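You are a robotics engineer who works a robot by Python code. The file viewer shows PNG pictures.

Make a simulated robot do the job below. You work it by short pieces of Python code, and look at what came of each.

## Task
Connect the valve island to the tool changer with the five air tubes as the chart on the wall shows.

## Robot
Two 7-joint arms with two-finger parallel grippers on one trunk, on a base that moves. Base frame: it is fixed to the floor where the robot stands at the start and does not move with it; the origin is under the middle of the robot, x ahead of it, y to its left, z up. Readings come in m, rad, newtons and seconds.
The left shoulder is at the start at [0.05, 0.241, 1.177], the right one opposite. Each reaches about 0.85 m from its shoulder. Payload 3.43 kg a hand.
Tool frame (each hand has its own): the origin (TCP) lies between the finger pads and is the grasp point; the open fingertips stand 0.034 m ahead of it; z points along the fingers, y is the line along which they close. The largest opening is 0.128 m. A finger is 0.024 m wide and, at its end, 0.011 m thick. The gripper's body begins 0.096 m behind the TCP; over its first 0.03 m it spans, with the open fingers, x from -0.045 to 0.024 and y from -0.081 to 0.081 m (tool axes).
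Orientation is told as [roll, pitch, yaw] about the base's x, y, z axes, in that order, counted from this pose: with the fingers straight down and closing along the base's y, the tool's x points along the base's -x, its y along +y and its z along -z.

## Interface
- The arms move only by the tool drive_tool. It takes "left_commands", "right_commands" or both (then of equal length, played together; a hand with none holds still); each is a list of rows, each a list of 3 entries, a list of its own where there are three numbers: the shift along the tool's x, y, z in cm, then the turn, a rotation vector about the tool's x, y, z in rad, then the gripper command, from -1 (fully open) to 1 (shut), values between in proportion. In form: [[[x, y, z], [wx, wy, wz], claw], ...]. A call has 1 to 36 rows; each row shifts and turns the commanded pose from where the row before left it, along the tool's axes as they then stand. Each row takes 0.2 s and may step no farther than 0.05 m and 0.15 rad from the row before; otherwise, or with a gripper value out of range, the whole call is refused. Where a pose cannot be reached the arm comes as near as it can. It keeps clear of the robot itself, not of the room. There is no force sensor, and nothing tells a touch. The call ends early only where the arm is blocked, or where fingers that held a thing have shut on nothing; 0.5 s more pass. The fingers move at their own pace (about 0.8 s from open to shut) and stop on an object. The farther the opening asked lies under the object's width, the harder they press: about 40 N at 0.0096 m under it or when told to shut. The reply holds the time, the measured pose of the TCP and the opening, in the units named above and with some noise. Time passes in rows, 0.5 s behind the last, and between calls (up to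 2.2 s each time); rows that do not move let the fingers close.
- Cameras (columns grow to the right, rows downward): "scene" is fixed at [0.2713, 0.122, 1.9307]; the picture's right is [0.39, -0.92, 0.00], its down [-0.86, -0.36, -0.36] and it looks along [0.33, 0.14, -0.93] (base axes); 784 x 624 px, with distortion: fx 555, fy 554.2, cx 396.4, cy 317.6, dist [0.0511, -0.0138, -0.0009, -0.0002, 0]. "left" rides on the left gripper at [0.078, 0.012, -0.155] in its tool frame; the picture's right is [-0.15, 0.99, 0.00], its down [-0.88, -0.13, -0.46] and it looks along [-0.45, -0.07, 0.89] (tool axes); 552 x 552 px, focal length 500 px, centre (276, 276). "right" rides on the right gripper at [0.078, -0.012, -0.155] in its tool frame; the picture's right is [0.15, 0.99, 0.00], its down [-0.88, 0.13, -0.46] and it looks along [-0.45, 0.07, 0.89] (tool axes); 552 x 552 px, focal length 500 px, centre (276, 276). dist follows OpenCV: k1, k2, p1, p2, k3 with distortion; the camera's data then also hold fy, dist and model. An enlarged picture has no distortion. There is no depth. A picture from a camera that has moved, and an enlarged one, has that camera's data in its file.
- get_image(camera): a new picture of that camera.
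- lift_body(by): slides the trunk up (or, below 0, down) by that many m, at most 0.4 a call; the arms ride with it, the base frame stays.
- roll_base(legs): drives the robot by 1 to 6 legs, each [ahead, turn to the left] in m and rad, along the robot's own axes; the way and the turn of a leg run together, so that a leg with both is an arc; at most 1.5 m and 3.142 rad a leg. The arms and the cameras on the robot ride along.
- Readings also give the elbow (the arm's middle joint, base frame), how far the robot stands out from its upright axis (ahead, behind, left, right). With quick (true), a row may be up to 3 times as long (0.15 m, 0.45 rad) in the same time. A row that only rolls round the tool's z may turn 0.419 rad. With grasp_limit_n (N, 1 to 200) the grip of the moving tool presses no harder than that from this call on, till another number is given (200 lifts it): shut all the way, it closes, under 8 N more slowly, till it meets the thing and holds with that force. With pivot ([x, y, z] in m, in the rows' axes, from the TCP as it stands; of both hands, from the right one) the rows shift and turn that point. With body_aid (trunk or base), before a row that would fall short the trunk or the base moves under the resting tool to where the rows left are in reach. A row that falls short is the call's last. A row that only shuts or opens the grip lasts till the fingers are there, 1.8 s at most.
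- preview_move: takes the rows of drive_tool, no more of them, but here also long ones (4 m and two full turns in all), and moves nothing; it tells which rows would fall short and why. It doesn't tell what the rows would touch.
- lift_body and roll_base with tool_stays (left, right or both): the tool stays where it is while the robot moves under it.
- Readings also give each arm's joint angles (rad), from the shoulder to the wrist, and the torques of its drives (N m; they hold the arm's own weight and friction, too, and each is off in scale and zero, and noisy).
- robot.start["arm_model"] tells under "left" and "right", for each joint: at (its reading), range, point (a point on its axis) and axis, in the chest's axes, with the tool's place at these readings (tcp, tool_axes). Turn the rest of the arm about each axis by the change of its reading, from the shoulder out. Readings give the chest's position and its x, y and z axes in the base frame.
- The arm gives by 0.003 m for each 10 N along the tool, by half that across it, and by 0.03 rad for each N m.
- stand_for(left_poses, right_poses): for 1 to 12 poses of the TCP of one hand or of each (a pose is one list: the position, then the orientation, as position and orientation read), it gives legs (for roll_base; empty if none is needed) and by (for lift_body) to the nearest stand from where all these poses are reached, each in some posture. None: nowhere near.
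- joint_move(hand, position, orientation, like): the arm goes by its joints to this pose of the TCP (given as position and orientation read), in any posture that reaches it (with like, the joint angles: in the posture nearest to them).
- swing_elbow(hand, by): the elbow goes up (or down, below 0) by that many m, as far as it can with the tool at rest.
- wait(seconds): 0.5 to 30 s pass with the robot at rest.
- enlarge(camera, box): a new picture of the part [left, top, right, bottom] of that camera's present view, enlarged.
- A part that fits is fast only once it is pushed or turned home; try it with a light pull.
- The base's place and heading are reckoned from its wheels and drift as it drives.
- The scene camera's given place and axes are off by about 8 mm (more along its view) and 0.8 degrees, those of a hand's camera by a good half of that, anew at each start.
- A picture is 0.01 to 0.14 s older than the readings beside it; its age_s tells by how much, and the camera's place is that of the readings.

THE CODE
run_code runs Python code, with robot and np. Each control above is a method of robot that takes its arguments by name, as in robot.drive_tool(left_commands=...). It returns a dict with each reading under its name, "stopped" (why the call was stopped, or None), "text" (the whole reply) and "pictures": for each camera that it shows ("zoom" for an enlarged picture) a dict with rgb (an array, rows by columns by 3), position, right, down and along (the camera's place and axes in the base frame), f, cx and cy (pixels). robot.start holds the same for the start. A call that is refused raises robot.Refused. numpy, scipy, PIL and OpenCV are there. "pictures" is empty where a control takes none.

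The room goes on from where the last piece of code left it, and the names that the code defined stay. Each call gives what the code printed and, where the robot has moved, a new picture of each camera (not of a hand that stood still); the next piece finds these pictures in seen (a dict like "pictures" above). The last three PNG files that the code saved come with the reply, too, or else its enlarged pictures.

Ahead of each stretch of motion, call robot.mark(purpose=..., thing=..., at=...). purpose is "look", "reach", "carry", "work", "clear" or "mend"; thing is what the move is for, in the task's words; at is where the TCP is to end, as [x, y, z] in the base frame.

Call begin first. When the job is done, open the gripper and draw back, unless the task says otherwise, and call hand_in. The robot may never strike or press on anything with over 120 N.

Request:
begin()

```text
The code runs in /workdir/runs/start0.
t: 0.0
left_position: [0.234, 0.291, 1.1376]
left_orientation: [-0.001, -0.001, 0.0]
left_width: 0.1278
left_joint angles: [0.216, 2.051, 0.471, 2.346, -0.745, 1.674, -2.255]
left_joint torques: [4.31, 8.99, 4.85, -4.36, -0.01, 0.01, 0.05]
left_elbow: [0.037, 0.5129, 1.3264]
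right_position: [0.3041, 0.0018, 1.2025]
right_orientation: [0.002, -0.001, 0.001]
right_width: 0.1282
right_joint angles: [2.026, 0.166, -1.178, 1.676, -1.037, 1.943, -1.438]
right_joint torques: [10.96, 1.78, 5.44, -2.23, -0.04, -0.04, -0.04]
right_elbow: [0.3234, -0.273, 1.3194]
trunk travel left (down, up): [-0.349, 0.053]
robot x, y, heading: [-0.0022, 0.0025, -0.001]
stands out: [0.387, 0.28, 0.585, 0.334]
chest position: [-0.0007, -0.0002, 1.178]
chest axes: [[1.0, 0.0, 0.0], [0.0, 1.0, 0.0], [0.0, 0.0, 1.0]]
at 0 s; pictures: scene, right, left
```

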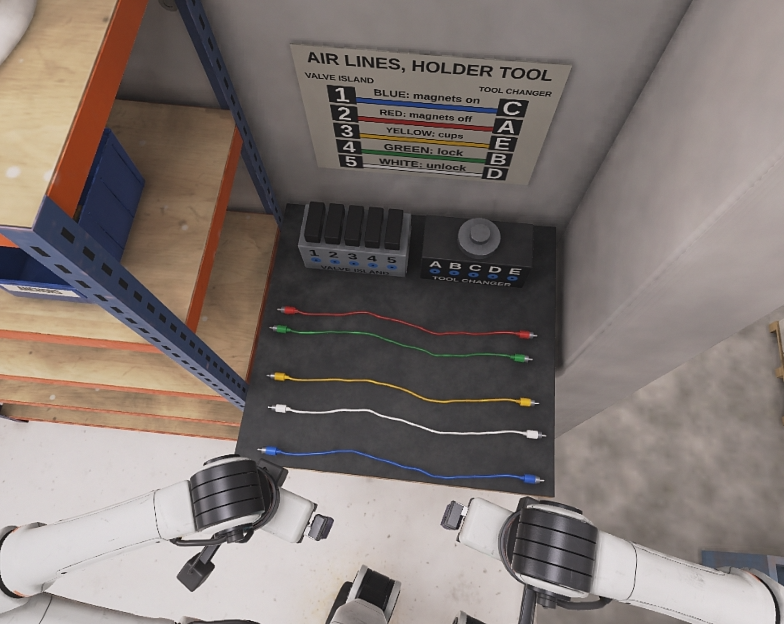

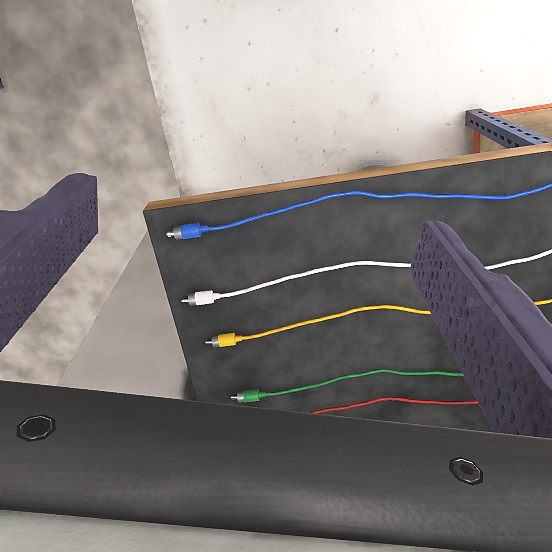

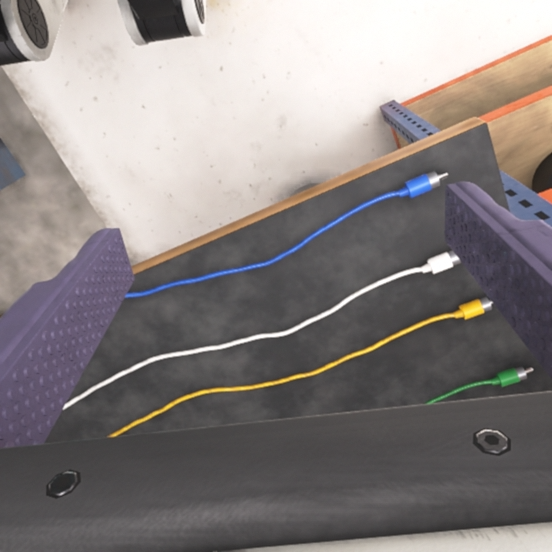

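```python
import json
from PIL import Image
print({k:v for k,v in robot.start.items() if k not in('pictures','text')})
for c,p in robot.start['pictures'].items():
    print(c,{k:v for k,v in p.items() if k!='rgb'})
def zoom(cam,box,name):
    r=robot.enlarge(camera=cam,box=box); p=r['pictures']['zoom']
    Image.fromarray(p['rgb']).save(name); return p
z1=zoom('scene',[280,30,580,200],'z1.png')
z2=zoom('scene',[290,190,420,290],'z2.png')
z3=zoom('scene',[410,200,540,300],'z3.png')
print({k:v for k,v in z2.items() if k!='rgb'},z2['rgb'].shape)
```

```text
{'stopped': None, 't': 0.0, 'left_position': [0.234, 0.291, 1.1376], 'left_orientation': [-0.001, -0.001, 0.0], 'left_width': 0.1278, 'left_joint angles': [0.216, 2.051, 0.471, 2.346, -0.745, 1.674, -2.255], 'left_joint torques': [4.31, 8.99, 4.85, -4.36, -0.01, 0.01, 0.05], 'left_elbow': [0.037, 0.5129, 1.3264], 'right_position': [0.3041, 0.0018, 1.2025], 'right_orientation': [0.002, -0.001, 0.001], 'right_width': 0.1282, 'right_joint angles': [2.026, 0.166, -1.178, 1.676, -1.037, 1.943, -1.438], 'right_joint torques': [10.96, 1.78, 5.44, -2.23, -0.04, -0.04, -0.04], 'right_elbow': [0.3234, -0.273, 1.3194], 'trunk travel left (down, up)': [-0.349, 0.053], 'robot x, y, heading': [-0.0022, 0.0025, -0.001], 'stands out': [0.387, 0.28, 0.585, 0.334], 'chest position': [-0.0007, -0.0002, 1.178], 'chest axes': [[1.0, 0.0, 0.0], [0.0, 1.0, 0.0], [0.0, 0.0, 1.0]], 'arm_model': {'left': {'at': [0.21712, 2.04989, 0.47054, 2.34625, -0.74526, 1.67342, -2.25566], 'range': [[-1.15192, 2.96706], [-0.40143, 2.56563], [-2.56563, 2.56563], [0.03491, 2.51327], [-2.86234, 2.86234], [-2.00713, 2.00713], [-3.00197, 3.00197]], 'point': [[0.05, 0.1767, 0.0], [0.05, 0.2411, 0.0], [0.0408, 0.3237, 0.0419], [0.0349, 0.5121, 0.1513], [0.1048, 0.4479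, 0.1757], [0.2332, 0.2907, 0.1966], [0.2332, 0.2907, 0.1416]], 'axis': [[0.0, -1.0, 0.0], [0.9765, 0.0, 0.2155], [0.0993, -0.8874, -0.4502], [0.6131, 0.4109, -0.6747], [-0.6292, 0.7704, -0.1026], [0.7745, 0.6325, -0.0002], [0.0001, 0.0002, 1.0]], 'slides': [False, False, False, False, False, False, False], 'tcp': [0.2332, 0.2906, -0.0394], 'tool_axes': [[-1.0, 0.0001, 0.0001], [0.0001, 1.0, -0.0002], [-0.0001, -0.0002, -1.0]]}, 'right': {'at': [2.02598, 0.16616, -1.17862, 1.67517, -1.03725, 1.94185, -1.43885], 'range': [[-1.15192, 2.96706], [-0.40143, 2.56563], [-2.56563, 2.56563], [0.03491, 2.51327], [-2.86234, 2.86234], [-2.00713, 2.00713], [-3.00197, 3.00197]], 'point': [[0.05, -0.1768, 0.0], [0.05, -0.2412, 0.0], [0.1324, -0.2565, 0.0403], [0.324, -0.2742, 0.1426], [0.3297, -0.1869, 0.187], [0.3047, 0.0015, 0.2611], [0.3047, 0.0015, 0.2061]], 'axis': [[0.0, -1.0, 0.0], [0.4397, 0.0, -0.8982], [0.8858, -0.1654, 0.4336], [-0.4631, -0.377, 0.8021], [-0.1229, 0.9236, 0.3632], [-0.9913, -0.1318, -0.0001], [0.0, 0.0006, -1.0]], 'slides': [False, False, False, False, False, False, False], 'tcp': [0.3047, 0.0016, 0.0251], 'tool_axes': [[-1.0, -0.0002, 0.0], [-0.0002, 1.0, 0.0006], [0.0, 0.0006, -1.0]]}}}
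scene {'position': array([0.2713, 0.122 , 1.9307]), 'right': array([ 0.3877, -0.9218,  0.    ]), 'down': array([-0.8604, -0.3619, -0.3588]), 'along': array([ 0.3307,  0.1391, -0.9334]), 'f': 555.0, 'cx': 396.4, 'cy': 317.6, 'fy': 554.2, 'dist': array([ 0.0511, -0.0138, -0.0009, -0.0002,  0.    ]), 'model': 'radial', 'age_s': 0.022}
right {'position': array([ 0.229 , -0.0101,  1.3567]), 'right': array([-1.471e-01,  9.891e-01,  7.000e-04]), 'down': array([0.8805, 0.1307, 0.4556]), 'along': array([ 0.4506,  0.0677, -0.8902]), 'f': 500.0, 'cx': 276.0, 'cy': 276.0, 'age_s': 0.041}
left {'position': array([0.1552, 0.3022, 1.2928]), 'right': array([ 0.1465,  0.9892, -0.0011]), 'down': array([ 0.8808, -0.13  ,  0.4554]), 'along': array([ 0.4503, -0.0678, -0.8904]), 'f': 500.0, 'cx': 276.0, 'cy': 276.0, 'age_s': 0.04}
{'position': array([0.2713, 0.122 , 1.9307]), 'right': array([ 0.3877, -0.9218,  0.    ]), 'down': array([-0.8604, -0.3619, -0.3588]), 'along': array([ 0.3307,  0.1391, -0.9334]), 'f': 3353.4, 'cx': 641.5, 'cy': 782.9, 'age_s': 0.022} (630, 784, 3)
at 0 s; pictures: z1.png, z2.png, z3.png
```

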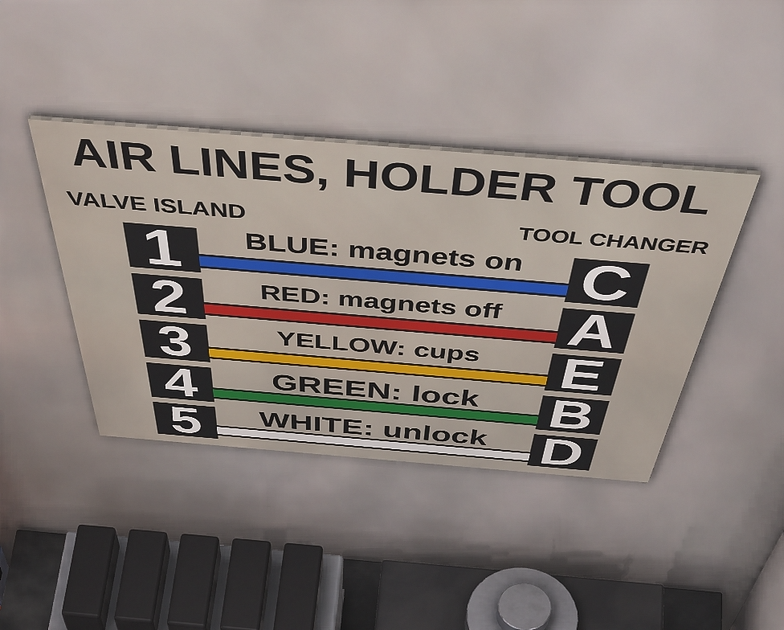

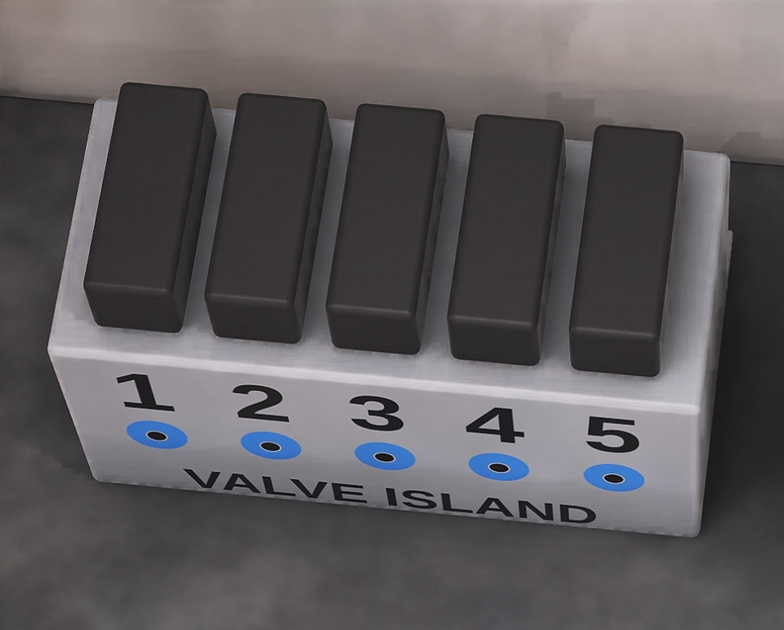

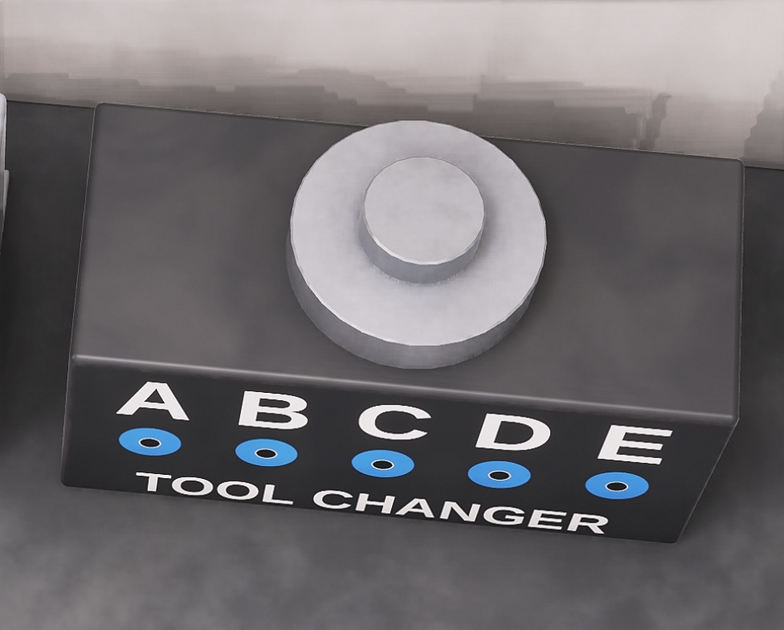

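```python
z4=zoom('scene',[245,290,355,400],'z4.png')
z5=zoom('right',[150,200,270,320],'z5.png')
z6=zoom('left',[385,160,505,280],'z6.png')
```

```text
at 0 s; pictures: z4.png, z5.png, z6.png
```

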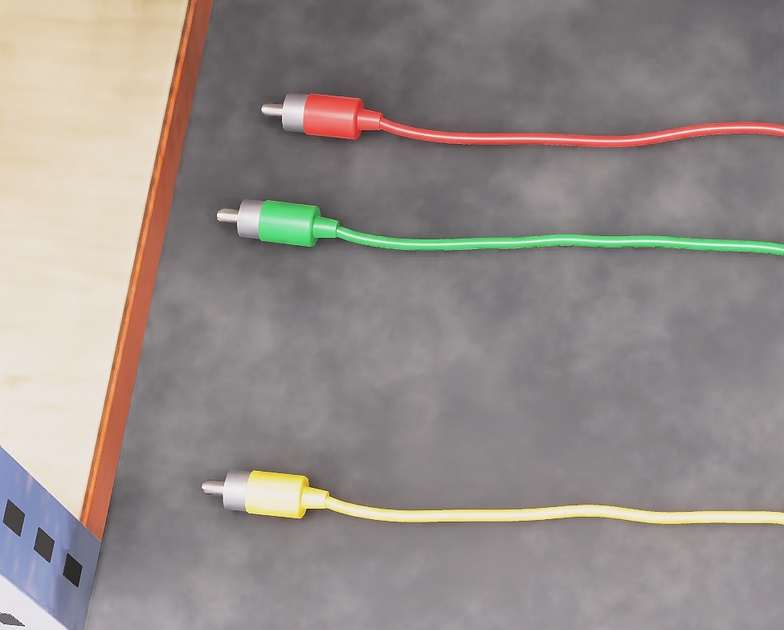

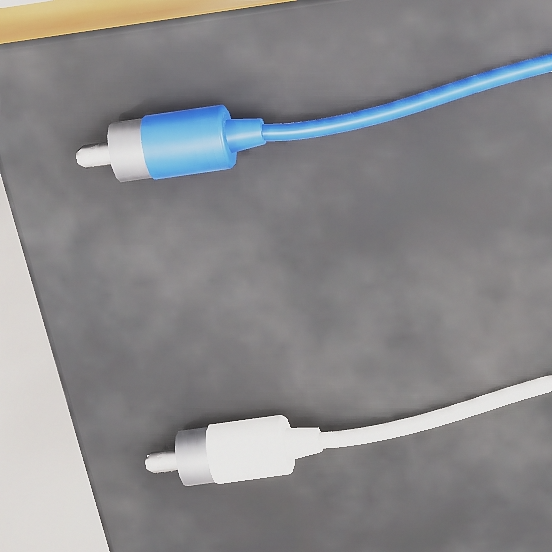

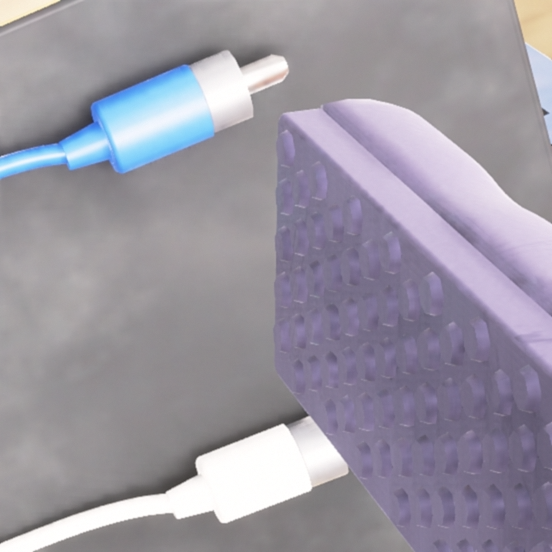

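```python
import cv2
from scipy.spatial.transform import Rotation as Rot
def ray(p,u,v):
    if 'dist' in p and p.get('dist') is not None:
        K=np.array([[p['f'],0,p['cx']],[0,p.get('fy',p['f']),p['cy']],[0,0,1.]])
        xy=cv2.undistortPoints(np.array([[[u,v]]],float),K,np.array(p['dist'],float))[0,0]
    else:
        xy=np.array([(u-p['cx'])/p['f'],(v-p['cy'])/p.get('fy',p['f'])])
    d=np.array(p['along'])+xy[0]*np.array(p['right'])+xy[1]*np.array(p['down'])
    return np.array(p['position'],float),d/np.linalg.norm(d)
def proj(p,X):
    X=np.atleast_2d(X)-np.array(p['position'])
    R=np.array([p['right'],p['down'],p['along']]); c=X@R.T
    if 'dist' in p and p.get('dist') is not None:
        K=np.array([[p['f'],0,p['cx']],[0,p.get('fy',p['f']),p['cy']],[0,0,1.]])
        return cv2.projectPoints(c,np.zeros(3),np.zeros(3),K,np.array(p['dist'],float))[0][:,0]
    return np.c_[c[:,0]/c[:,2]*p['f']+p['cx'],c[:,1]/c[:,2]*p.get('fy',p['f'])+p['cy']]
def tri(rays):
    A=np.zeros((3,3));b=np.zeros(3)
    for o,d in rays:
        M=np.eye(3)-np.outer(d,d);A+=M;b+=M@o
    X=np.linalg.solve(A,b)
    return X,[float(np.linalg.norm((np.eye(3)-np.outer(d,d))@(X-o))) for o,d in rays]
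def onz(p,u,v,z):
    o,d=ray(p,u,v);return o+d*(z-o[2])/d[2]
np.set_printoptions(precision=4,suppress=True,linewidth=150)
S0=robot.start['pictures']
z7=zoom('scene',[490,385,580,495],'z7.png')
z8=zoom('scene',[235,385,325,475],'z8.png')
z9=zoom('scene',[480,310,580,420],'z9.png')
```

```text
at 0 s; pictures: z7.png, z8.png, z9.png
```

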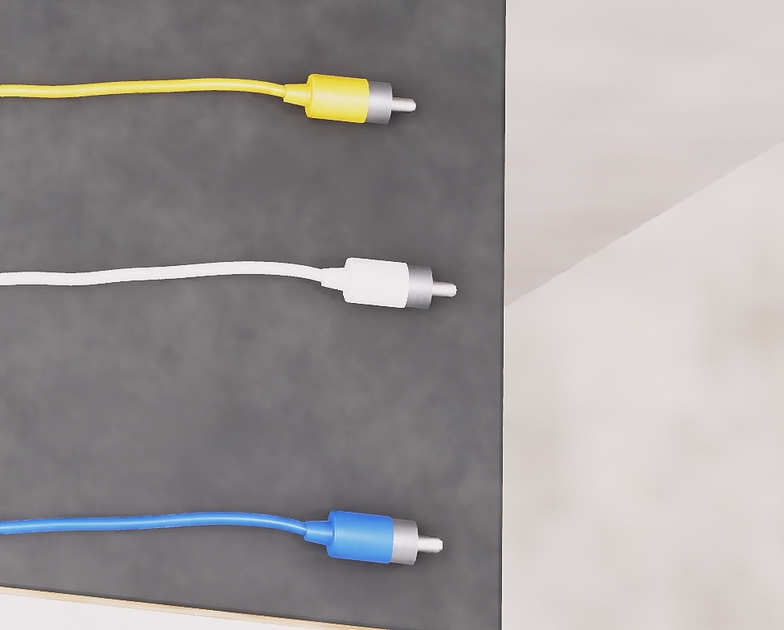

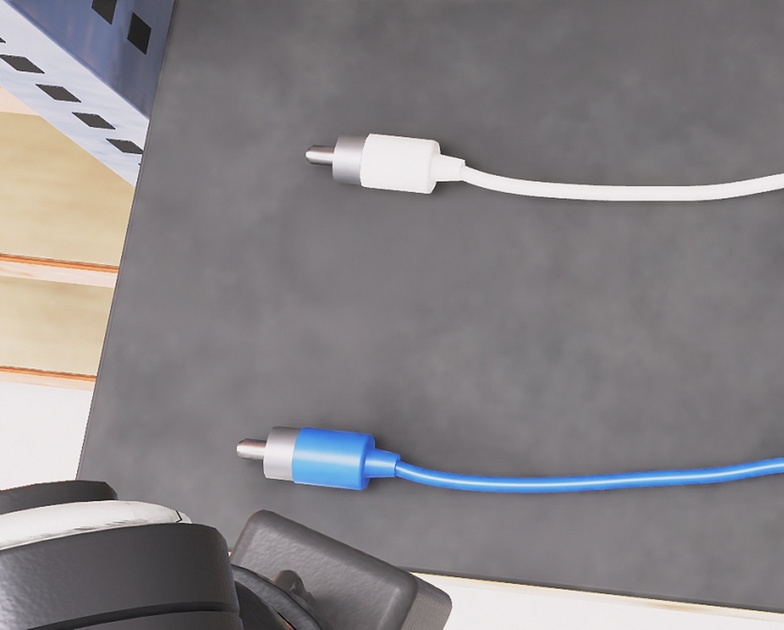

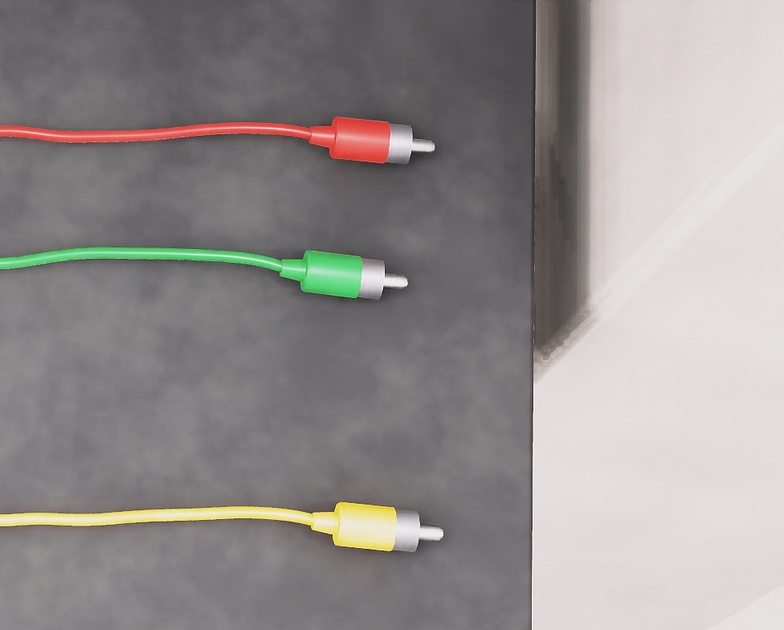

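```python
z10=zoom('right',[180,310,290,420],'z10.png')
z11=zoom('left',[440,285,550,395],'z11.png')
for n,a,b in [('blueR tip',ray(z7,443,545),ray(z5,76,158)),('blueR tail',ray(z7,305,531),ray(z5,263,132)),
 ('whiteR tip',ray(z7,457,290),ray(z5,145,464)),('whiteR tail',ray(z7,322,277),ray(z5,322,440)),
 ('blueL tip',ray(z8,237,449),ray(z6,288,66)),('blueL tail',ray(z8,398,466),ray(z6,64,154)),
 ('whiteL tail',ray(z8,463,170),ray(z6,171,504))]:
    print(n,*tri([a,b]))
```

```text
blueR tip [ 0.4662 -0.1028  0.8191] [0.00020625688084472386, 0.00020625688084470697]
blueR tail [ 0.4519 -0.0576  0.8208] [0.00110956970955612, 0.0011095697095561163]
whiteR tip [ 0.5466 -0.0794  0.8293] [0.0007794823919646674, 0.0007794823919646593]
whiteR tail [ 0.5323 -0.0345  0.8304] [0.001600946262169664, 0.0016009462621696404]
blueL tip [0.3038 0.4326 0.8382] [0.007120987660722239, 0.007120987660722026]
blueL tail [0.3186 0.3911 0.8266] [0.005985610241066485, 0.005985610241066463]
whiteL tail [0.398  0.4088 0.8392] [0.006086783502399678, 0.006086783502399824]
at 0 s; pictures: z10.png, z11.png
```

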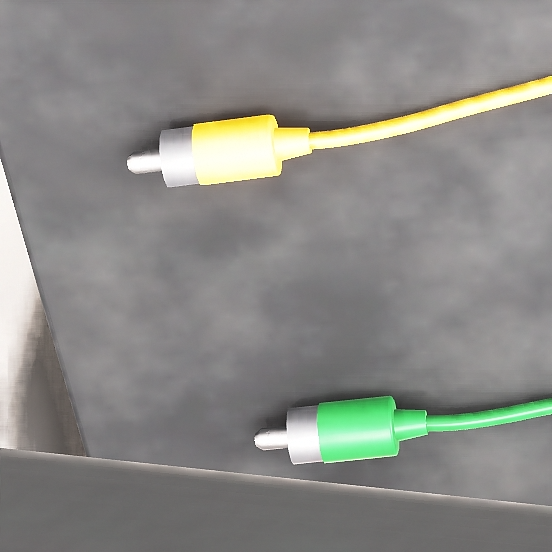

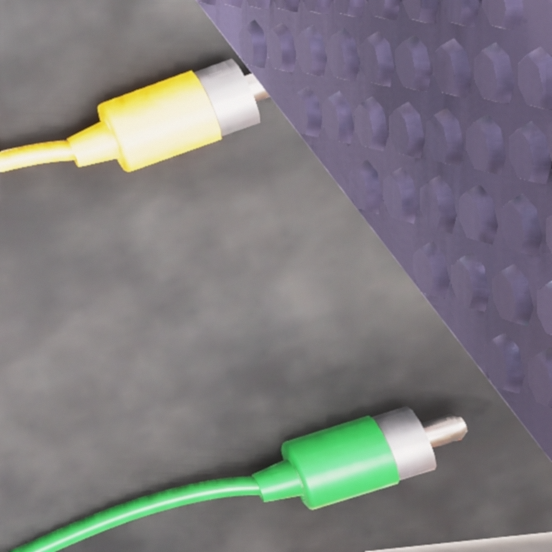

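```python
from scipy.optimize import least_squares
obs0={ # name: [(cam,pic,u,v)]
'bR_tip':[('scene',z7,443,545),('right',z5,76,158)],'bR_tail':[('scene',z7,305,531),('right',z5,263,132)],
'wR_tip':[('scene',z7,457,290),('right',z5,145,464)],'wR_tail':[('scene',z7,322,277),('right',z5,322,440)],
'yR_tip':[('scene',z9,443,534),('right',z10,127,164)],'yR_tail':[('scene',z9,312,521),('right',z10,310,141)],
'gR_tip':[('scene',z9,408,283),('right',z10,255,440)],'gR_tail':[('scene',z9,281,268),('right',z10,427,422)],
'rR_tip':[('scene',z9,435,147)],'rR_tail':[('scene',z9,310,135)],
'bL_tip':[('scene',z8,237,449),('left',z6,288,66)],'bL_tail':[('scene',z8,398,466),('left',z6,64,154)],
'wL_tip':[('scene',z8,306,154)],'wL_tail':[('scene',z8,463,170),('left',z6,171,504)],
'yL_tip':[('scene',z4,202,487)],'yL_tail':[('scene',z4,327,500),('left',z11,73,151)],
'gL_tip':[('scene',z4,217,215),('left',z11,467,426)],'gL_tail':[('scene',z4,337,230),('left',z11,258,487)],
'rL_tip':[('scene',z4,261,110)],'rL_tail':[('scene',z4,381,121)],
}
def adj(p,dp,dr):
    q=dict(p);R=Rot.from_rotvec(dr).as_matrix()
    q['position']=np.array(p['position'])+dp
    for k in('right','down','along'):q[k]=R@np.array(p[k])
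    return q
names=list(obs0)
ci={'scene':0,'right':1,'left':2}
def res(x):
    cam=x[:18].reshape(3,6);z=x[18];P=x[19:].reshape(-1,2);r=[]
    for i,n in enumerate(names):
        for c,p,u,v in obs0[n]:
            q=adj(p,cam[ci[c],:3],cam[ci[c],3:])
            r+=list((proj(q,[*P[i],z])[0]-[u,v])/2.)
    r+=list(cam[0,:3]/.006)+list(cam[0,3:]/.009)
    for k in(1,2): r+=list(cam[k,:3]/.003)+list(cam[k,3:]/.005)
    return np.array(r)
x0=np.r_[np.zeros(18),.83,np.concatenate([onz(obs0[n][0][1],*obs0[n][0][2:],.83)[:2] for n in names])]
s=least_squares(res,x0,x_scale=.01)
C=np.linalg.inv(s.jac.T@s.jac)
print(s.cost,s.x[:18].reshape(3,6),s.x[18],np.sqrt(np.diag(C))[:21])
P0={n:np.r_[s.x[19+2*i:21+2*i],s.x[18]] for i,n in enumerate(names)}
for k in 'rgywb':
  for h in 'LR':
    d=P0[k+h+'_tip']-P0[k+h+'_tail'];print(k+h,P0[k+h+'_tip'],P0[k+h+'_tail'],np.linalg.norm(d),np.degrees(np.arctan2(d[1],d[0])))
cam0=s.x[:18].reshape(3,6)
sc=lambda p:adj(p,cam0[0,:3],cam0[0,3:])
zt=s.x[18]-.008
for n,p,u,v in [('VI bl',z2,96,480),('VI br',z2,698,537),('TC bl',z3,62,485),('TC br',z3,677,543),('tab FL',S0['scene'],235,452),('tab FR',S0['scene'],554,496),('tab BL',S0['scene'],286,204),('tab BR',S0['scene'],556,227)]:
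    print(n,onz(sc(p),u,v,zt))
```

```text
8.225260613008903 [[-0.0015  0.001   0.0066  0.0042  0.008  -0.0024]
 [-0.      0.0032 -0.0002  0.005  -0.0022 -0.0052]
 [ 0.0004 -0.0034 -0.0015 -0.0071  0.0018  0.0054]] 0.8584233103341723 [0.0049 0.005  0.0052 0.0048 0.005  0.0036 0.0024 0.0026 0.0026 0.0044 0.004  0.0038 0.0024 0.0026 0.0026 0.0044 0.0043 0.0038 0.0063 0.0036 0.0036]
rL [0.5648 0.5242 0.8584] [0.5778 0.4817 0.8584] 0.04444369328832287 106.93981089714707
rR [0.7167 0.0057 0.8584] [0.7039 0.0484 0.8584] 0.0445200941476449 -73.31263562902673
gL [0.5229 0.5204 0.8584] [0.5338 0.4774 0.8584] 0.044336395164299484 104.31228236705785
gR [ 0.6645 -0.0004  0.8584] [0.6527 0.0424 0.8584] 0.0444164384493268 -74.4864928781448
yL [0.4301 0.4787 0.8584] [0.4425 0.4362 0.8584] 0.044267726153473734 106.24221339958805
yR [ 0.584  -0.0392  0.8584] [0.5712 0.0035 0.8584] 0.044553473927505235 -73.3681857616219
wL [0.374  0.4471 0.8584] [0.3865 0.4044 0.8584] 0.04442701749985891 106.38164934320514
wR [ 0.5298 -0.0707  0.8584] [ 0.5167 -0.0277  0.8584] 0.04499355253274742 -73.08106728394336
bL [0.295  0.4273 0.8584] [0.3071 0.3846 0.8584] 0.044372418442903704 105.75662511695961
bR [ 0.4494 -0.0912  0.8584] [ 0.4366 -0.0485  0.8584] 0.04453949653583253 -73.33800586004871
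VI bl [0.678  0.514  0.8504]
VI br [0.7398 0.3057 0.8504]
TC bl [0.7489 0.2757 0.8504]
TC br [0.8109 0.0672 0.8504]
tab FL [0.274  0.4669 0.8504]
tab FR [ 0.4313 -0.1174  0.8504]
tab BL [0.8038 0.6248 0.8504]
tab BR [0.979  0.0446 0.8504]
at 0 s; pictures: none, as the robot has not moved
```

```python
TH=np.radians(16.5);U=np.array([np.cos(TH),np.sin(TH),0]);V=np.array([-np.sin(TH),np.cos(TH),0]);Z=np.array([0,0,1.])
TB=np.array([U,V,Z])
def T(X):return TB@np.array(X)
def B(X):return TB.T@np.array(X)
def onu(p,u,v,uu):
    o,d=ray(p,u,v);return o+d*(uu-o@U)/(d@U)
for n,p,u,v in [('VI bl',z2,96,480),('VI br',z2,698,537),('TC bl',z3,62,485),('TC br',z3,677,543),('tab FL',S0['scene'],235,452),('tab FR',S0['scene'],554,496),('tab BL',S0['scene'],286,204),('tab BR',S0['scene'],556,227)]:
    print(n,T(onz(sc(p),u,v,zt)))
uf=.7962
portpx={'1':(z2,156.5,436),'2':(z2,270.5,446.5),'3':(z2,384.5,457),'4':(z2,499,467.5),'5':(z2,613.5,478.5),'A':(z3,149.5,442.5),'B':(z3,266,453.5),'C':(z3,382.5,464.5),'D':(z3,499,475.5),'E':(z3,616.5,486.5)}
for k,(p,u,v) in portpx.items():print(k,T(onu(sc(p),u,v,uf)))
for n,p,u,v in [('VI tl',z2,49,349),('VI tr',z2,699,410),('TC tl',z3,73,356),('TC tr',z3,738,420),('ring l',z2,354,455),('ring r',z2,415,459),('hole l',z2,374,456),('hole r',z2,395,458)]:print(n,T(onu(sc(p),u,v,uf)))
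for n in names:print(n,T(P0[n]))
# plug dims
q=adj(z10,cam0[1,:3],cam0[1,3:])
pts=[(255,440),(287,436),(320,432),(397,426),(427,422),(355,399),(361,461),(302,406),(308,464),(272,429),(274,449)]
for a in pts:print(a,T(onz(q,*a,.8584)))
# shelf and wall
for n,u,v,z in [('post front foot',252,405,0),('wall corner at floor',556,437,0),('wall floor2',784,316,0)]:print(n,T(onz(sc(S0['scene']),u,v,z)))
im=Image.fromarray(S0['scene']['rgb']).resize((1568,1248),Image.LANCZOS);im.save('s.png')
```

```text
VI bl [0.796  0.3003 0.8504]
VI br [0.7962 0.083  0.8504]
TC bl [0.7963 0.0516 0.8504]
TC br [ 0.7966 -0.1659  0.8504]
tab FL [0.3953 0.3699 0.8504]
tab FR [ 0.3802 -0.235   0.8504]
tab BL [0.9481 0.3708 0.8504]
tab BR [ 0.9513 -0.2353  0.8504]
1 [0.7962 0.2725 0.891 ]
2 [0.7962 0.2324 0.8912]
3 [0.7962 0.1925 0.8915]
4 [0.7962 0.1525 0.8917]
5 [0.7962 0.1127 0.8916]
A [0.7962 0.0229 0.892 ]
B [ 0.7962 -0.0172  0.892 ]
C [ 0.7962 -0.0571  0.892 ]
D [ 0.7962 -0.0969  0.892 ]
E [ 0.7962 -0.1369  0.8921]
VI tl [0.7962 0.3002 0.9493]
VI tr [0.7962 0.0835 0.9492]
TC tl [0.7962 0.0514 0.9513]
TC tr [ 0.7962 -0.1654  0.9501]
ring l [0.7962 0.2032 0.8908]
ring r [0.7962 0.1818 0.8922]
hole l [0.7962 0.1961 0.8915]
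hole r [0.7962 0.1888 0.8915]
bR_tip [ 0.405  -0.2151  0.8584]
bR_tail [ 0.4049 -0.1705  0.8584]
wR_tip [ 0.4879 -0.2183  0.8584]
wR_tail [ 0.4875 -0.1733  0.8584]
yR_tip [ 0.5488 -0.2034  0.8584]
yR_tail [ 0.5487 -0.1589  0.8584]
gR_tip [ 0.637  -0.1892  0.8584]
gR_tail [ 0.6378 -0.1448  0.8584]
rR_tip [ 0.6888 -0.1981  0.8584]
rR_tail [ 0.6887 -0.1536  0.8584]
bL_tip [0.4042 0.3259 0.8584]
bL_tail [0.4037 0.2815 0.8584]
wL_tip [0.4856 0.3224 0.8584]
wL_tail [0.4855 0.278  0.8584]
yL_tip [0.5484 0.3368 0.8584]
yL_tail [0.5482 0.2925 0.8584]
gL_tip [0.6491 0.3504 0.8584]
gL_tail [0.6474 0.3061 0.8584]
rL_tip [0.6905 0.3422 0.8584]
rL_tail [0.6908 0.2977 0.8584]
(255, 440) [ 0.637  -0.1889  0.8584]
(287, 436) [ 0.6369 -0.1806  0.8584]
(320, 432) [ 0.6369 -0.172   0.8584]
(397, 426) [ 0.6379 -0.1523  0.8584]
(427, 422) [ 0.6377 -0.1446  0.8584]
(355, 399) [ 0.6277 -0.1614  0.8584]
(361, 461) [ 0.6479 -0.1633  0.8584]
(302, 406) [ 0.6279 -0.1751  0.8584]
(308, 464) [ 0.6468 -0.1769  0.8584]
(272, 429) [ 0.6341 -0.1839  0.8584]
(274, 449) [ 0.6406 -0.1846  0.8584]
post front foot [0.6395 0.6025 0.    ]
wall corner at floor [ 0.6415 -0.4575  0.    ]
wall floor2 [ 1.1731 -1.2698  0.    ]
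at 0 s; pictures: s.png
```

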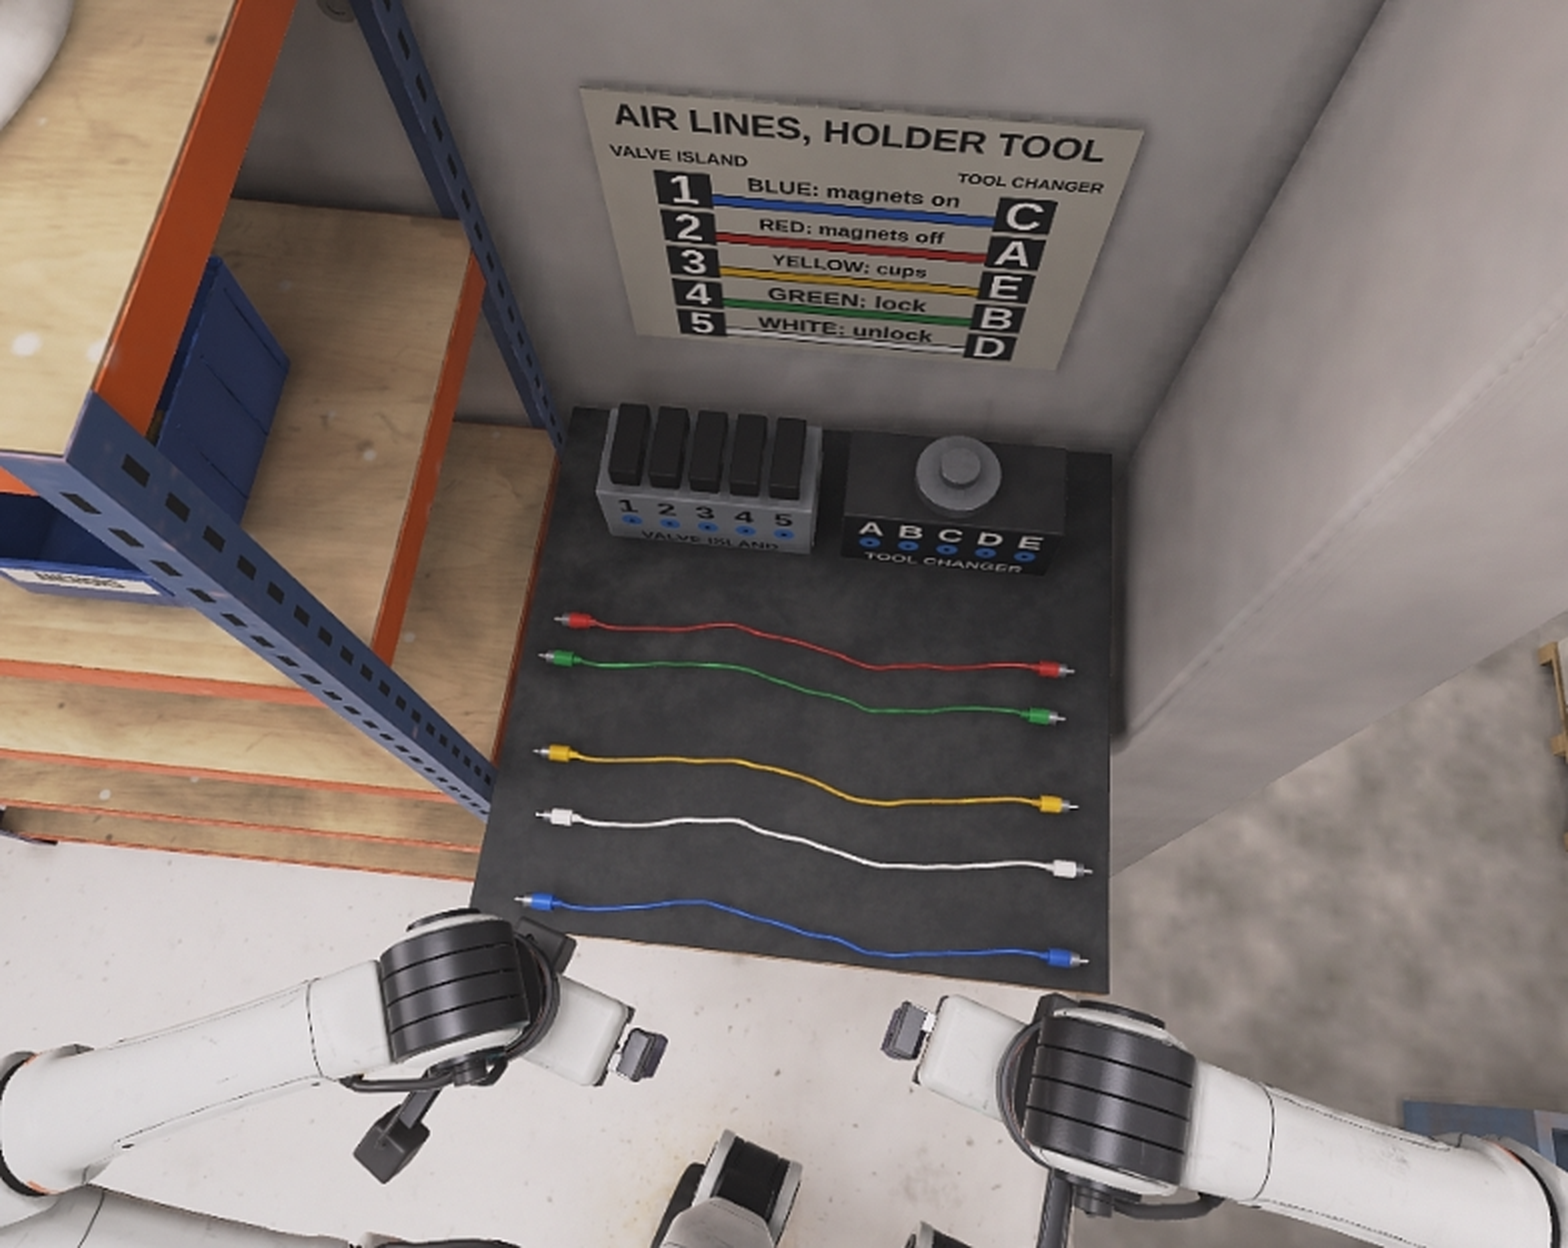

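```python
rc=lambda p:adj(p,cam0[1,:3],cam0[1,3:]); lc=lambda p:adj(p,cam0[2,:3],cam0[2,3:])
print('post foot',T(onz(rc(S0['right']),470,112,0)),T(onz(lc(S0['left']),385,105,0)))
def onv(p,u,v,vv):
    o,d=ray(p,u,v);return o+d*(vv-o@V)/(d@V)
s0=sc(S0['scene'])
for a in [(695,0),(640,88),(570,225)]:print('corner',T(onu(s0,*a,.96)))
for a in [(784,152),(660,270),(560,370)]:print('pillar edge',T(onv(s0,*a,-.26)),T(onv(s0,*a,-.3)))
for a in [(33,229),(244,405)]:print('post edge',T(onv(s0,*a,.42)),T(onv(s0,*a,.46)))
print('pillar floor in right cam',T(onz(rc(S0['right']),148,232,0)),T(onz(rc(S0['right']),58,385,0)))
print('grey',T(onz(rc(S0['right']),370,163,0)),T(onz(lc(S0['left']),305,186,0)))
print('wheels',T(onz(s0,380,575,.1)),T(onz(s0,470,615,.1)))
a=zoom('right',[40,130,400,420],'a.png');b=zoom('left',[200,60,552,300],'b.png');c=zoom('scene',[130,440,650,624],'c.png')
```

```text
post foot [0.508  0.4061 0.    ] [0.5095 0.3995 0.    ]
corner [ 0.96   -0.2625  1.4035]
corner [ 0.96   -0.2549  1.2548]
corner [ 0.96   -0.2661  0.8494]
pillar edge [ 0.6396 -0.26    1.5204] [ 0.6856 -0.3     1.465 ]
pillar edge [ 0.6426 -0.26    1.2766] [ 0.6889 -0.3     1.1889]
pillar edge [ 0.6394 -0.26    0.7974] [ 0.6853 -0.3     0.6461]
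post edge [0.5254 0.42   1.462 ] [0.5499 0.46   1.4118]
post edge [0.5142 0.42   0.6917] [0.5374 0.46   0.5602]
pillar floor in right cam [ 0.7127 -0.514   0.    ] [ 1.2162 -0.9659  0.    ]
grey [0.6044 0.139  0.    ] [0.6167 0.1395 0.    ]
wheels [0.1584 0.0887 0.1   ] [ 0.0837 -0.184   0.1   ]
at 0 s; pictures: a.png, b.png, c.png
```

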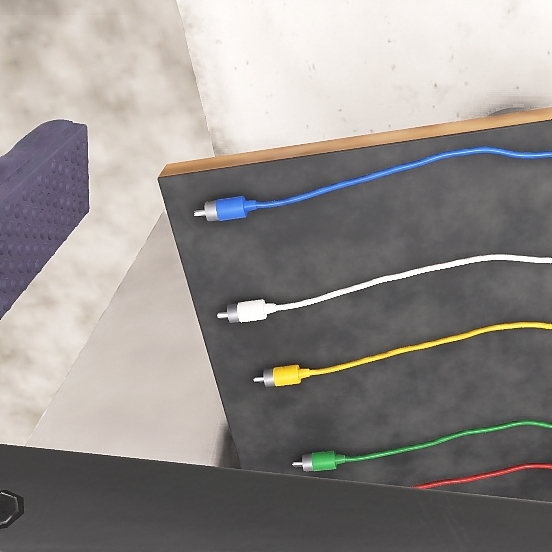

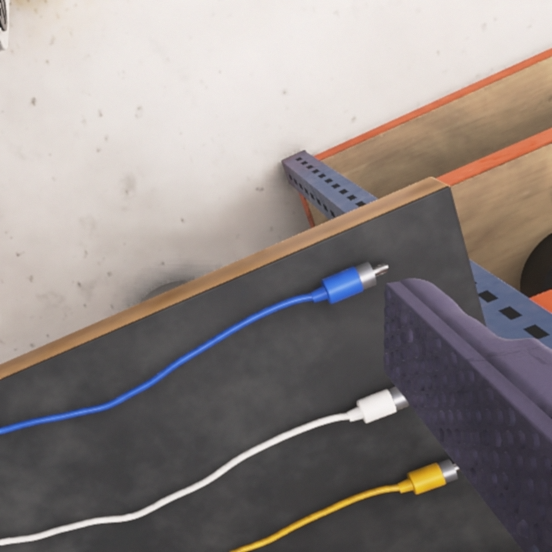

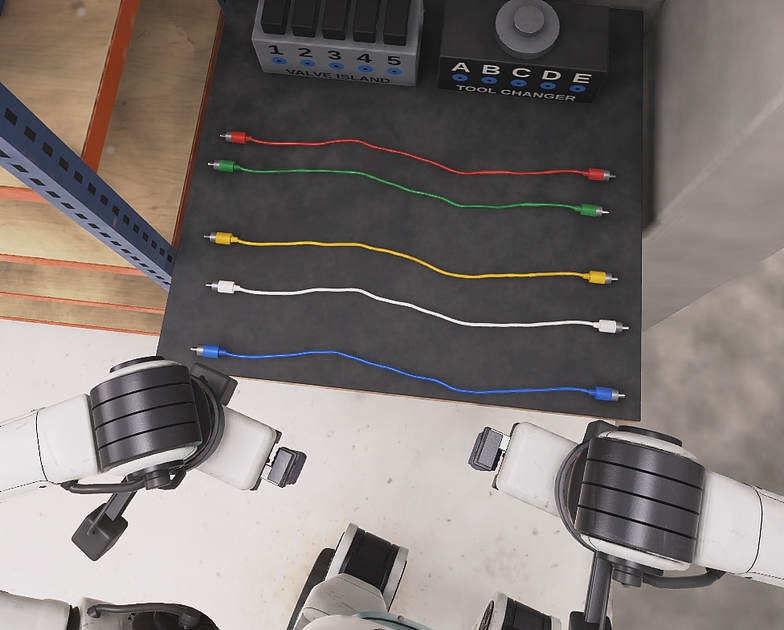

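```python
AM=robot.start['arm_model']
R0=np.diag([-1.,1,-1])
def rpy2R(o):return Rot.from_euler('xyz',o).as_matrix()@R0
def R2rpy(R):return Rot.from_matrix(R@R0).as_euler('xyz')
def rod(a,t):
    K=np.array([[0,-a[2],a[1]],[a[2],0,-a[0]],[-a[1],a[0],0]]);return np.eye(3)+np.sin(t)*K+(1-np.cos(t))*K@K
def fk(h,q):
    m=AM[h];R=np.eye(3);t=np.zeros(3);pts=[];axs=[]
    for i in range(7):
        a=np.array(m['axis'][i]);a=a/np.linalg.norm(a);p=np.array(m['point'][i])
        pts.append(R@p+t);axs.append(R@a)
        Ri=rod(a,q[i]-m['at'][i]);t=t+R@(p-Ri@p);R=R@Ri
    return R@np.array(m['tcp'])+t,R@np.array(m['tool_axes']).T,np.array(pts),np.array(axs)
def toolR(yaw,tilt):  # yaw in table frame (deg), tilt: fingers lean towards plug tip
    return rpy2R([0,-np.radians(tilt),TH+np.radians(yaw)])
def jac(h,q):
    p,R,pts,axs=fk(h,q);return p,R,np.r_[np.cross(axs,p-pts).T,axs.T],pts
def ik(h,q,p_t,R_t,n=40):
    q=np.array(q,float);rg=np.array(AM[h]['range'])
    for i in range(n):
        p,R,J,_=jac(h,q);e=np.r_[p_t-p,Rot.from_matrix(R_t@R.T).as_rotvec()]
        if np.linalg.norm(e)<1e-4:break
        free=np.ones(7)
        for k in range(3):
            Jf=J*free;dq=Jf.T@np.linalg.solve(Jf@Jf.T+1e-4*np.eye(6),e)
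            bad=((q>=rg[:,1]-1e-6)&(dq>0))|((q<=rg[:,0]+1e-6)&(dq<0))
            if not bad.any():break
            free[bad]=0
        dq*=min(1,.3/np.abs(dq).max());q=np.clip(q+dq,rg[:,0],rg[:,1])
    return q,np.linalg.norm(e)
print(toolR(0,20))
r=robot.preview_move(left_commands=[[[-30,10,15],[0,0,-1.5],0]]);print(r)
def pose6(Xt,yaw,tilt):return [*map(float,B(Xt)),*map(float,R2rpy(toolR(yaw,tilt)))]
for tilt in(10,20,30):
  L=[pose6([.69,.307,.884],90,tilt),pose6([.404,.29,.884],90,tilt),pose6([.77,.2725,.916],0,tilt),pose6([.77,.1127,.916],0,tilt)]
  Rr=[pose6([.689,-.162,.884],-90,tilt),pose6([.404,-.18,.884],-90,tilt),pose6([.77,.023,.916],0,tilt),pose6([.77,-.137,.916],0,tilt)]
  print(robot.stand_for(left_poses=L,right_poses=Rr))
```

```text
[[-0.901  -0.284   0.3279]
 [-0.2669  0.9588  0.0971]
 [-0.342   0.     -0.9397]]
{'stopped': None, 'text': 'every row is in reach', 'every row is in reach': '', 'pictures': {}}
{'stopped': None, 'text': 'legs: None\nby: None', 'legs': None, 'by': None, 'pictures': {}}
{'stopped': None, 'text': 'legs: [[0.0, 0.464], [0.1677, 0.0], [0.0, -0.202]]\nby: -0.2', 'legs': [[0.0, 0.464], [0.1677, 0.0], [0.0, -0.202]], 'by': -0.2, 'pictures': {}}
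{'stopped': None, 'text': 'legs: [[0.0, 0.464], [0.1677, 0.0], [0.0, -0.202]]\nby: -0.2', 'legs': [[0.0, 0.464], [0.1677, 0.0], [0.0, -0.202]], 'by': -0.2, 'pictures': {}}
at 0 s; pictures: scene
```

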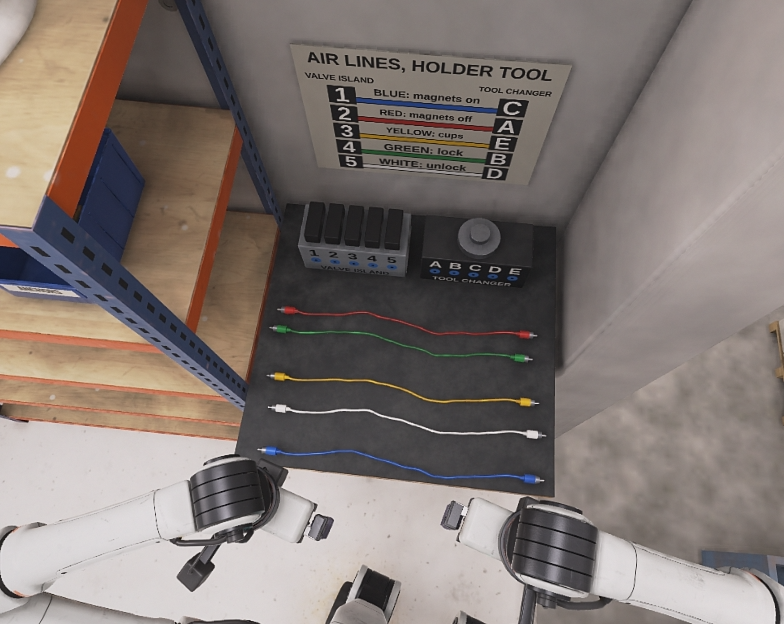

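```python
def chest(ub,vb,hd,z):
    return B([ub,vb,z]),Rot.from_euler('z',TH+np.radians(hd)).as_matrix()
def clear(pts):  # table frame pts of shoulder, elbow, wrist -> distance of the arm's centre line to rack/pillar
    P=np.r_[np.linspace(pts[0],pts[1],10),np.linspace(pts[1],pts[2],15)]
    d1=np.hypot(np.maximum(.507-P[:,0],0),np.maximum(.40-P[:,1],0));d2=np.hypot(np.maximum(.62-P[:,0],0),np.maximum(P[:,1]+.26,0))
    return min(d1.min(),d2.min())
def manifold(h,cp,cR,X,R,q0=None):
    p=cR.T@(X-cp);Rl=cR.T@R;rg=np.array(AM[h]['range'])
    seeds=[q0] if q0 is not None else [np.array([1.3,.5,1.3,1.2,-1.3,1.3,-2.0]) if h=='left' else np.array([1.3,.5,-1.3,1.2,-1.3,1.3,-2.0])]
    q,e=ik(h,seeds[0],p,Rl,100)
    if e>1e-3:return []
    out=[]
    for sg in(-1,1):
        qq=q.copy();nprev=None;o=[]
        for k in range(40):
            _,_,J,_=jac(h,qq);n=np.linalg.svd(J)[2][-1]
            if nprev is None:n=n*np.sign(n[2])*sg
            elif n@nprev<0:n=-n
            nprev=n;q2=qq+.12*n
            if (q2<rg[:,0]).any() or (q2>rg[:,1]).any():break
            qq,e=ik(h,q2,p,Rl);o.append(qq)
        out=o[::-1]+[q] if sg<0 else out+o
    res=[]
    for qq in out:
        _,_,pts,_=fk(h,qq);W=np.array([T(cp+cR@pts[i]) for i in(1,3,5)])
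        res.append((qq,W[1],clear(W),np.minimum(qq-rg[:,0],rg[:,1]-qq).min()))
    return res
def tcp_for(c,yaw,tilt,off=.024):
    R=toolR(yaw,tilt);return B(c)-R[:,2]*off,R
tg={'left':[('rL',[.69,.315,.859],90),('yL',[.548,.31,.859],90),('wL',[.486,.295,.859],90),('bL',[.404,.298,.859],90),('1',[.778,.2725,.892],0),('5',[.778,.1127,.892],0)],
'right':[('rR',[.689,-.171,.859],-90),('bR',[.404,-.188,.859],-90),('A',[.778,.023,.892],0),('E',[.778,-.137,.892],0)]}
def report(st,tilt):
    cp,cR=chest(*st);print('STAND',st,tilt)
    for h in tg:
        for n,c,yaw in tg[h]:
            m=manifold(h,cp,cR,*tcp_for(c,yaw,tilt))
            if not m:print(n,'none');continue
            b=max(m,key=lambda a:a[3])
            print(n,'best margin %.2f'%b[3],np.round(b[0],2),'elb',np.round(b[1],2),'clr %.3f'%b[2],'worst clr %.3f'%min(a[2] for a in m),len(m))
for st in[(.16,.0,0,1.178),(.12,.0,0,1.178),(.12,-.03,0,1.178)]:
    report(st,25)
```

```text
STAND (0.16, 0.0, 0, 1.178) 25
rL none
yL none
wL none
bL none
1 best margin 0.71 [ 1.63  0.82 -1.82  1.56 -1.86  1.06 -2.29] elb [0.44 0.45 1.19] clr 0.005 worst clr 0.003 31
5 best margin 0.80 [ 1.57  0.44 -1.73  1.48 -1.96  1.21 -2.01] elb [0.5  0.36 1.17] clr 0.044 worst clr 0.043 28
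rR best margin 0.46 [ 1.69  0.19 -2.05  1.25 -1.54  1.55 -0.54] elb [ 0.52 -0.28  1.2 ] clr 0.068 worst clr 0.063 18
bR best margin 0.14 [ 2.18  0.02 -2.4   2.37 -1.37  1.    0.35] elb [ 0.47 -0.23  1.34] clr 0.149 worst clr 0.116 22
A best margin 0.45 [ 1.45  0.05 -1.55  1.17 -2.09  1.35 -1.98] elb [ 0.52 -0.24  1.14] clr 0.100 worst clr 0.099 26
E best margin 0.81 [ 1.56  0.51 -1.72  1.51 -1.96  1.2  -2.04] elb [ 0.49 -0.38  1.17] clr 0.035 worst clr 0.035 28
STAND (0.12, 0.0, 0, 1.178) 25
rL none
yL none
wL none
bL none
1 best margin 0.61 [ 1.69  0.69 -1.94  1.35 -1.71  0.97 -2.4 ] elb [0.42 0.42 1.2 ] clr 0.025 worst clr 0.024 29
5 best margin 0.77 [ 1.48  0.37 -1.59  1.26 -1.99  1.23 -2.17] elb [0.47 0.33 1.15] clr 0.078 worst clr 0.078 27
rR best margin 0.47 [ 1.65  0.1  -2.07  0.99 -1.51  1.54 -0.7 ] elb [ 0.48 -0.25  1.19] clr 0.100 worst clr 0.093 21
bR best margin 0.26 [ 1.98  0.25 -2.27  2.26 -1.47  1.3   0.24] elb [ 0.45 -0.3   1.29] clr 0.166 worst clr 0.160 18
A best margin 0.36 [ 1.48 -0.04 -1.6   0.91 -1.99  1.25 -2.12] elb [ 0.48 -0.21  1.15] clr 0.143 worst clr 0.143 25
E best margin 0.83 [ 1.55  0.42 -1.7   1.29 -1.91  1.16 -2.17] elb [ 0.46 -0.35  1.17] clr 0.052 worst clr 0.052 27
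STAND (0.12, -0.03, 0, 1.178) 25
rL best margin 0.02 [ 1.88 -0.38  2.52  1.2   0.37  0.85 -1.7 ] elb [0.45 0.11 1.25] clr 0.195 worst clr 0.195 1
yL none
wL none
bL none
1 best margin 0.53 [ 1.71  0.74 -1.97  1.33 -1.67  0.94 -2.47] elb [0.41 0.41 1.2 ] clr 0.039 worst clr 0.037 28
5 best margin 0.82 [ 1.56  0.44 -1.72  1.3  -1.89  1.15 -2.18] elb [0.46 0.32 1.17] clr 0.089 worst clr 0.089 28
rR best margin 0.41 [ 1.6   0.02 -2.    0.91 -1.56  1.59 -0.7 ] elb [ 0.48 -0.26  1.18] clr 0.096 worst clr 0.092 21
bR best margin 0.32 [ 1.98  0.15 -2.23  2.19 -1.41  1.28  0.26] elb [ 0.46 -0.3   1.29] clr 0.161 worst clr 0.151 20
A best margin 0.25 [ 1.48 -0.15 -1.6   0.77 -1.98  1.24 -2.14] elb [ 0.47 -0.2   1.15] clr 0.149 worst clr 0.149 25
E best margin 0.75 [ 1.46  0.35 -1.56  1.25 -2.02  1.25 -2.18] elb [ 0.47 -0.36  1.15] clr 0.047 worst clr 0.047 27
at 0 s; pictures: none, as the robot has not moved
```

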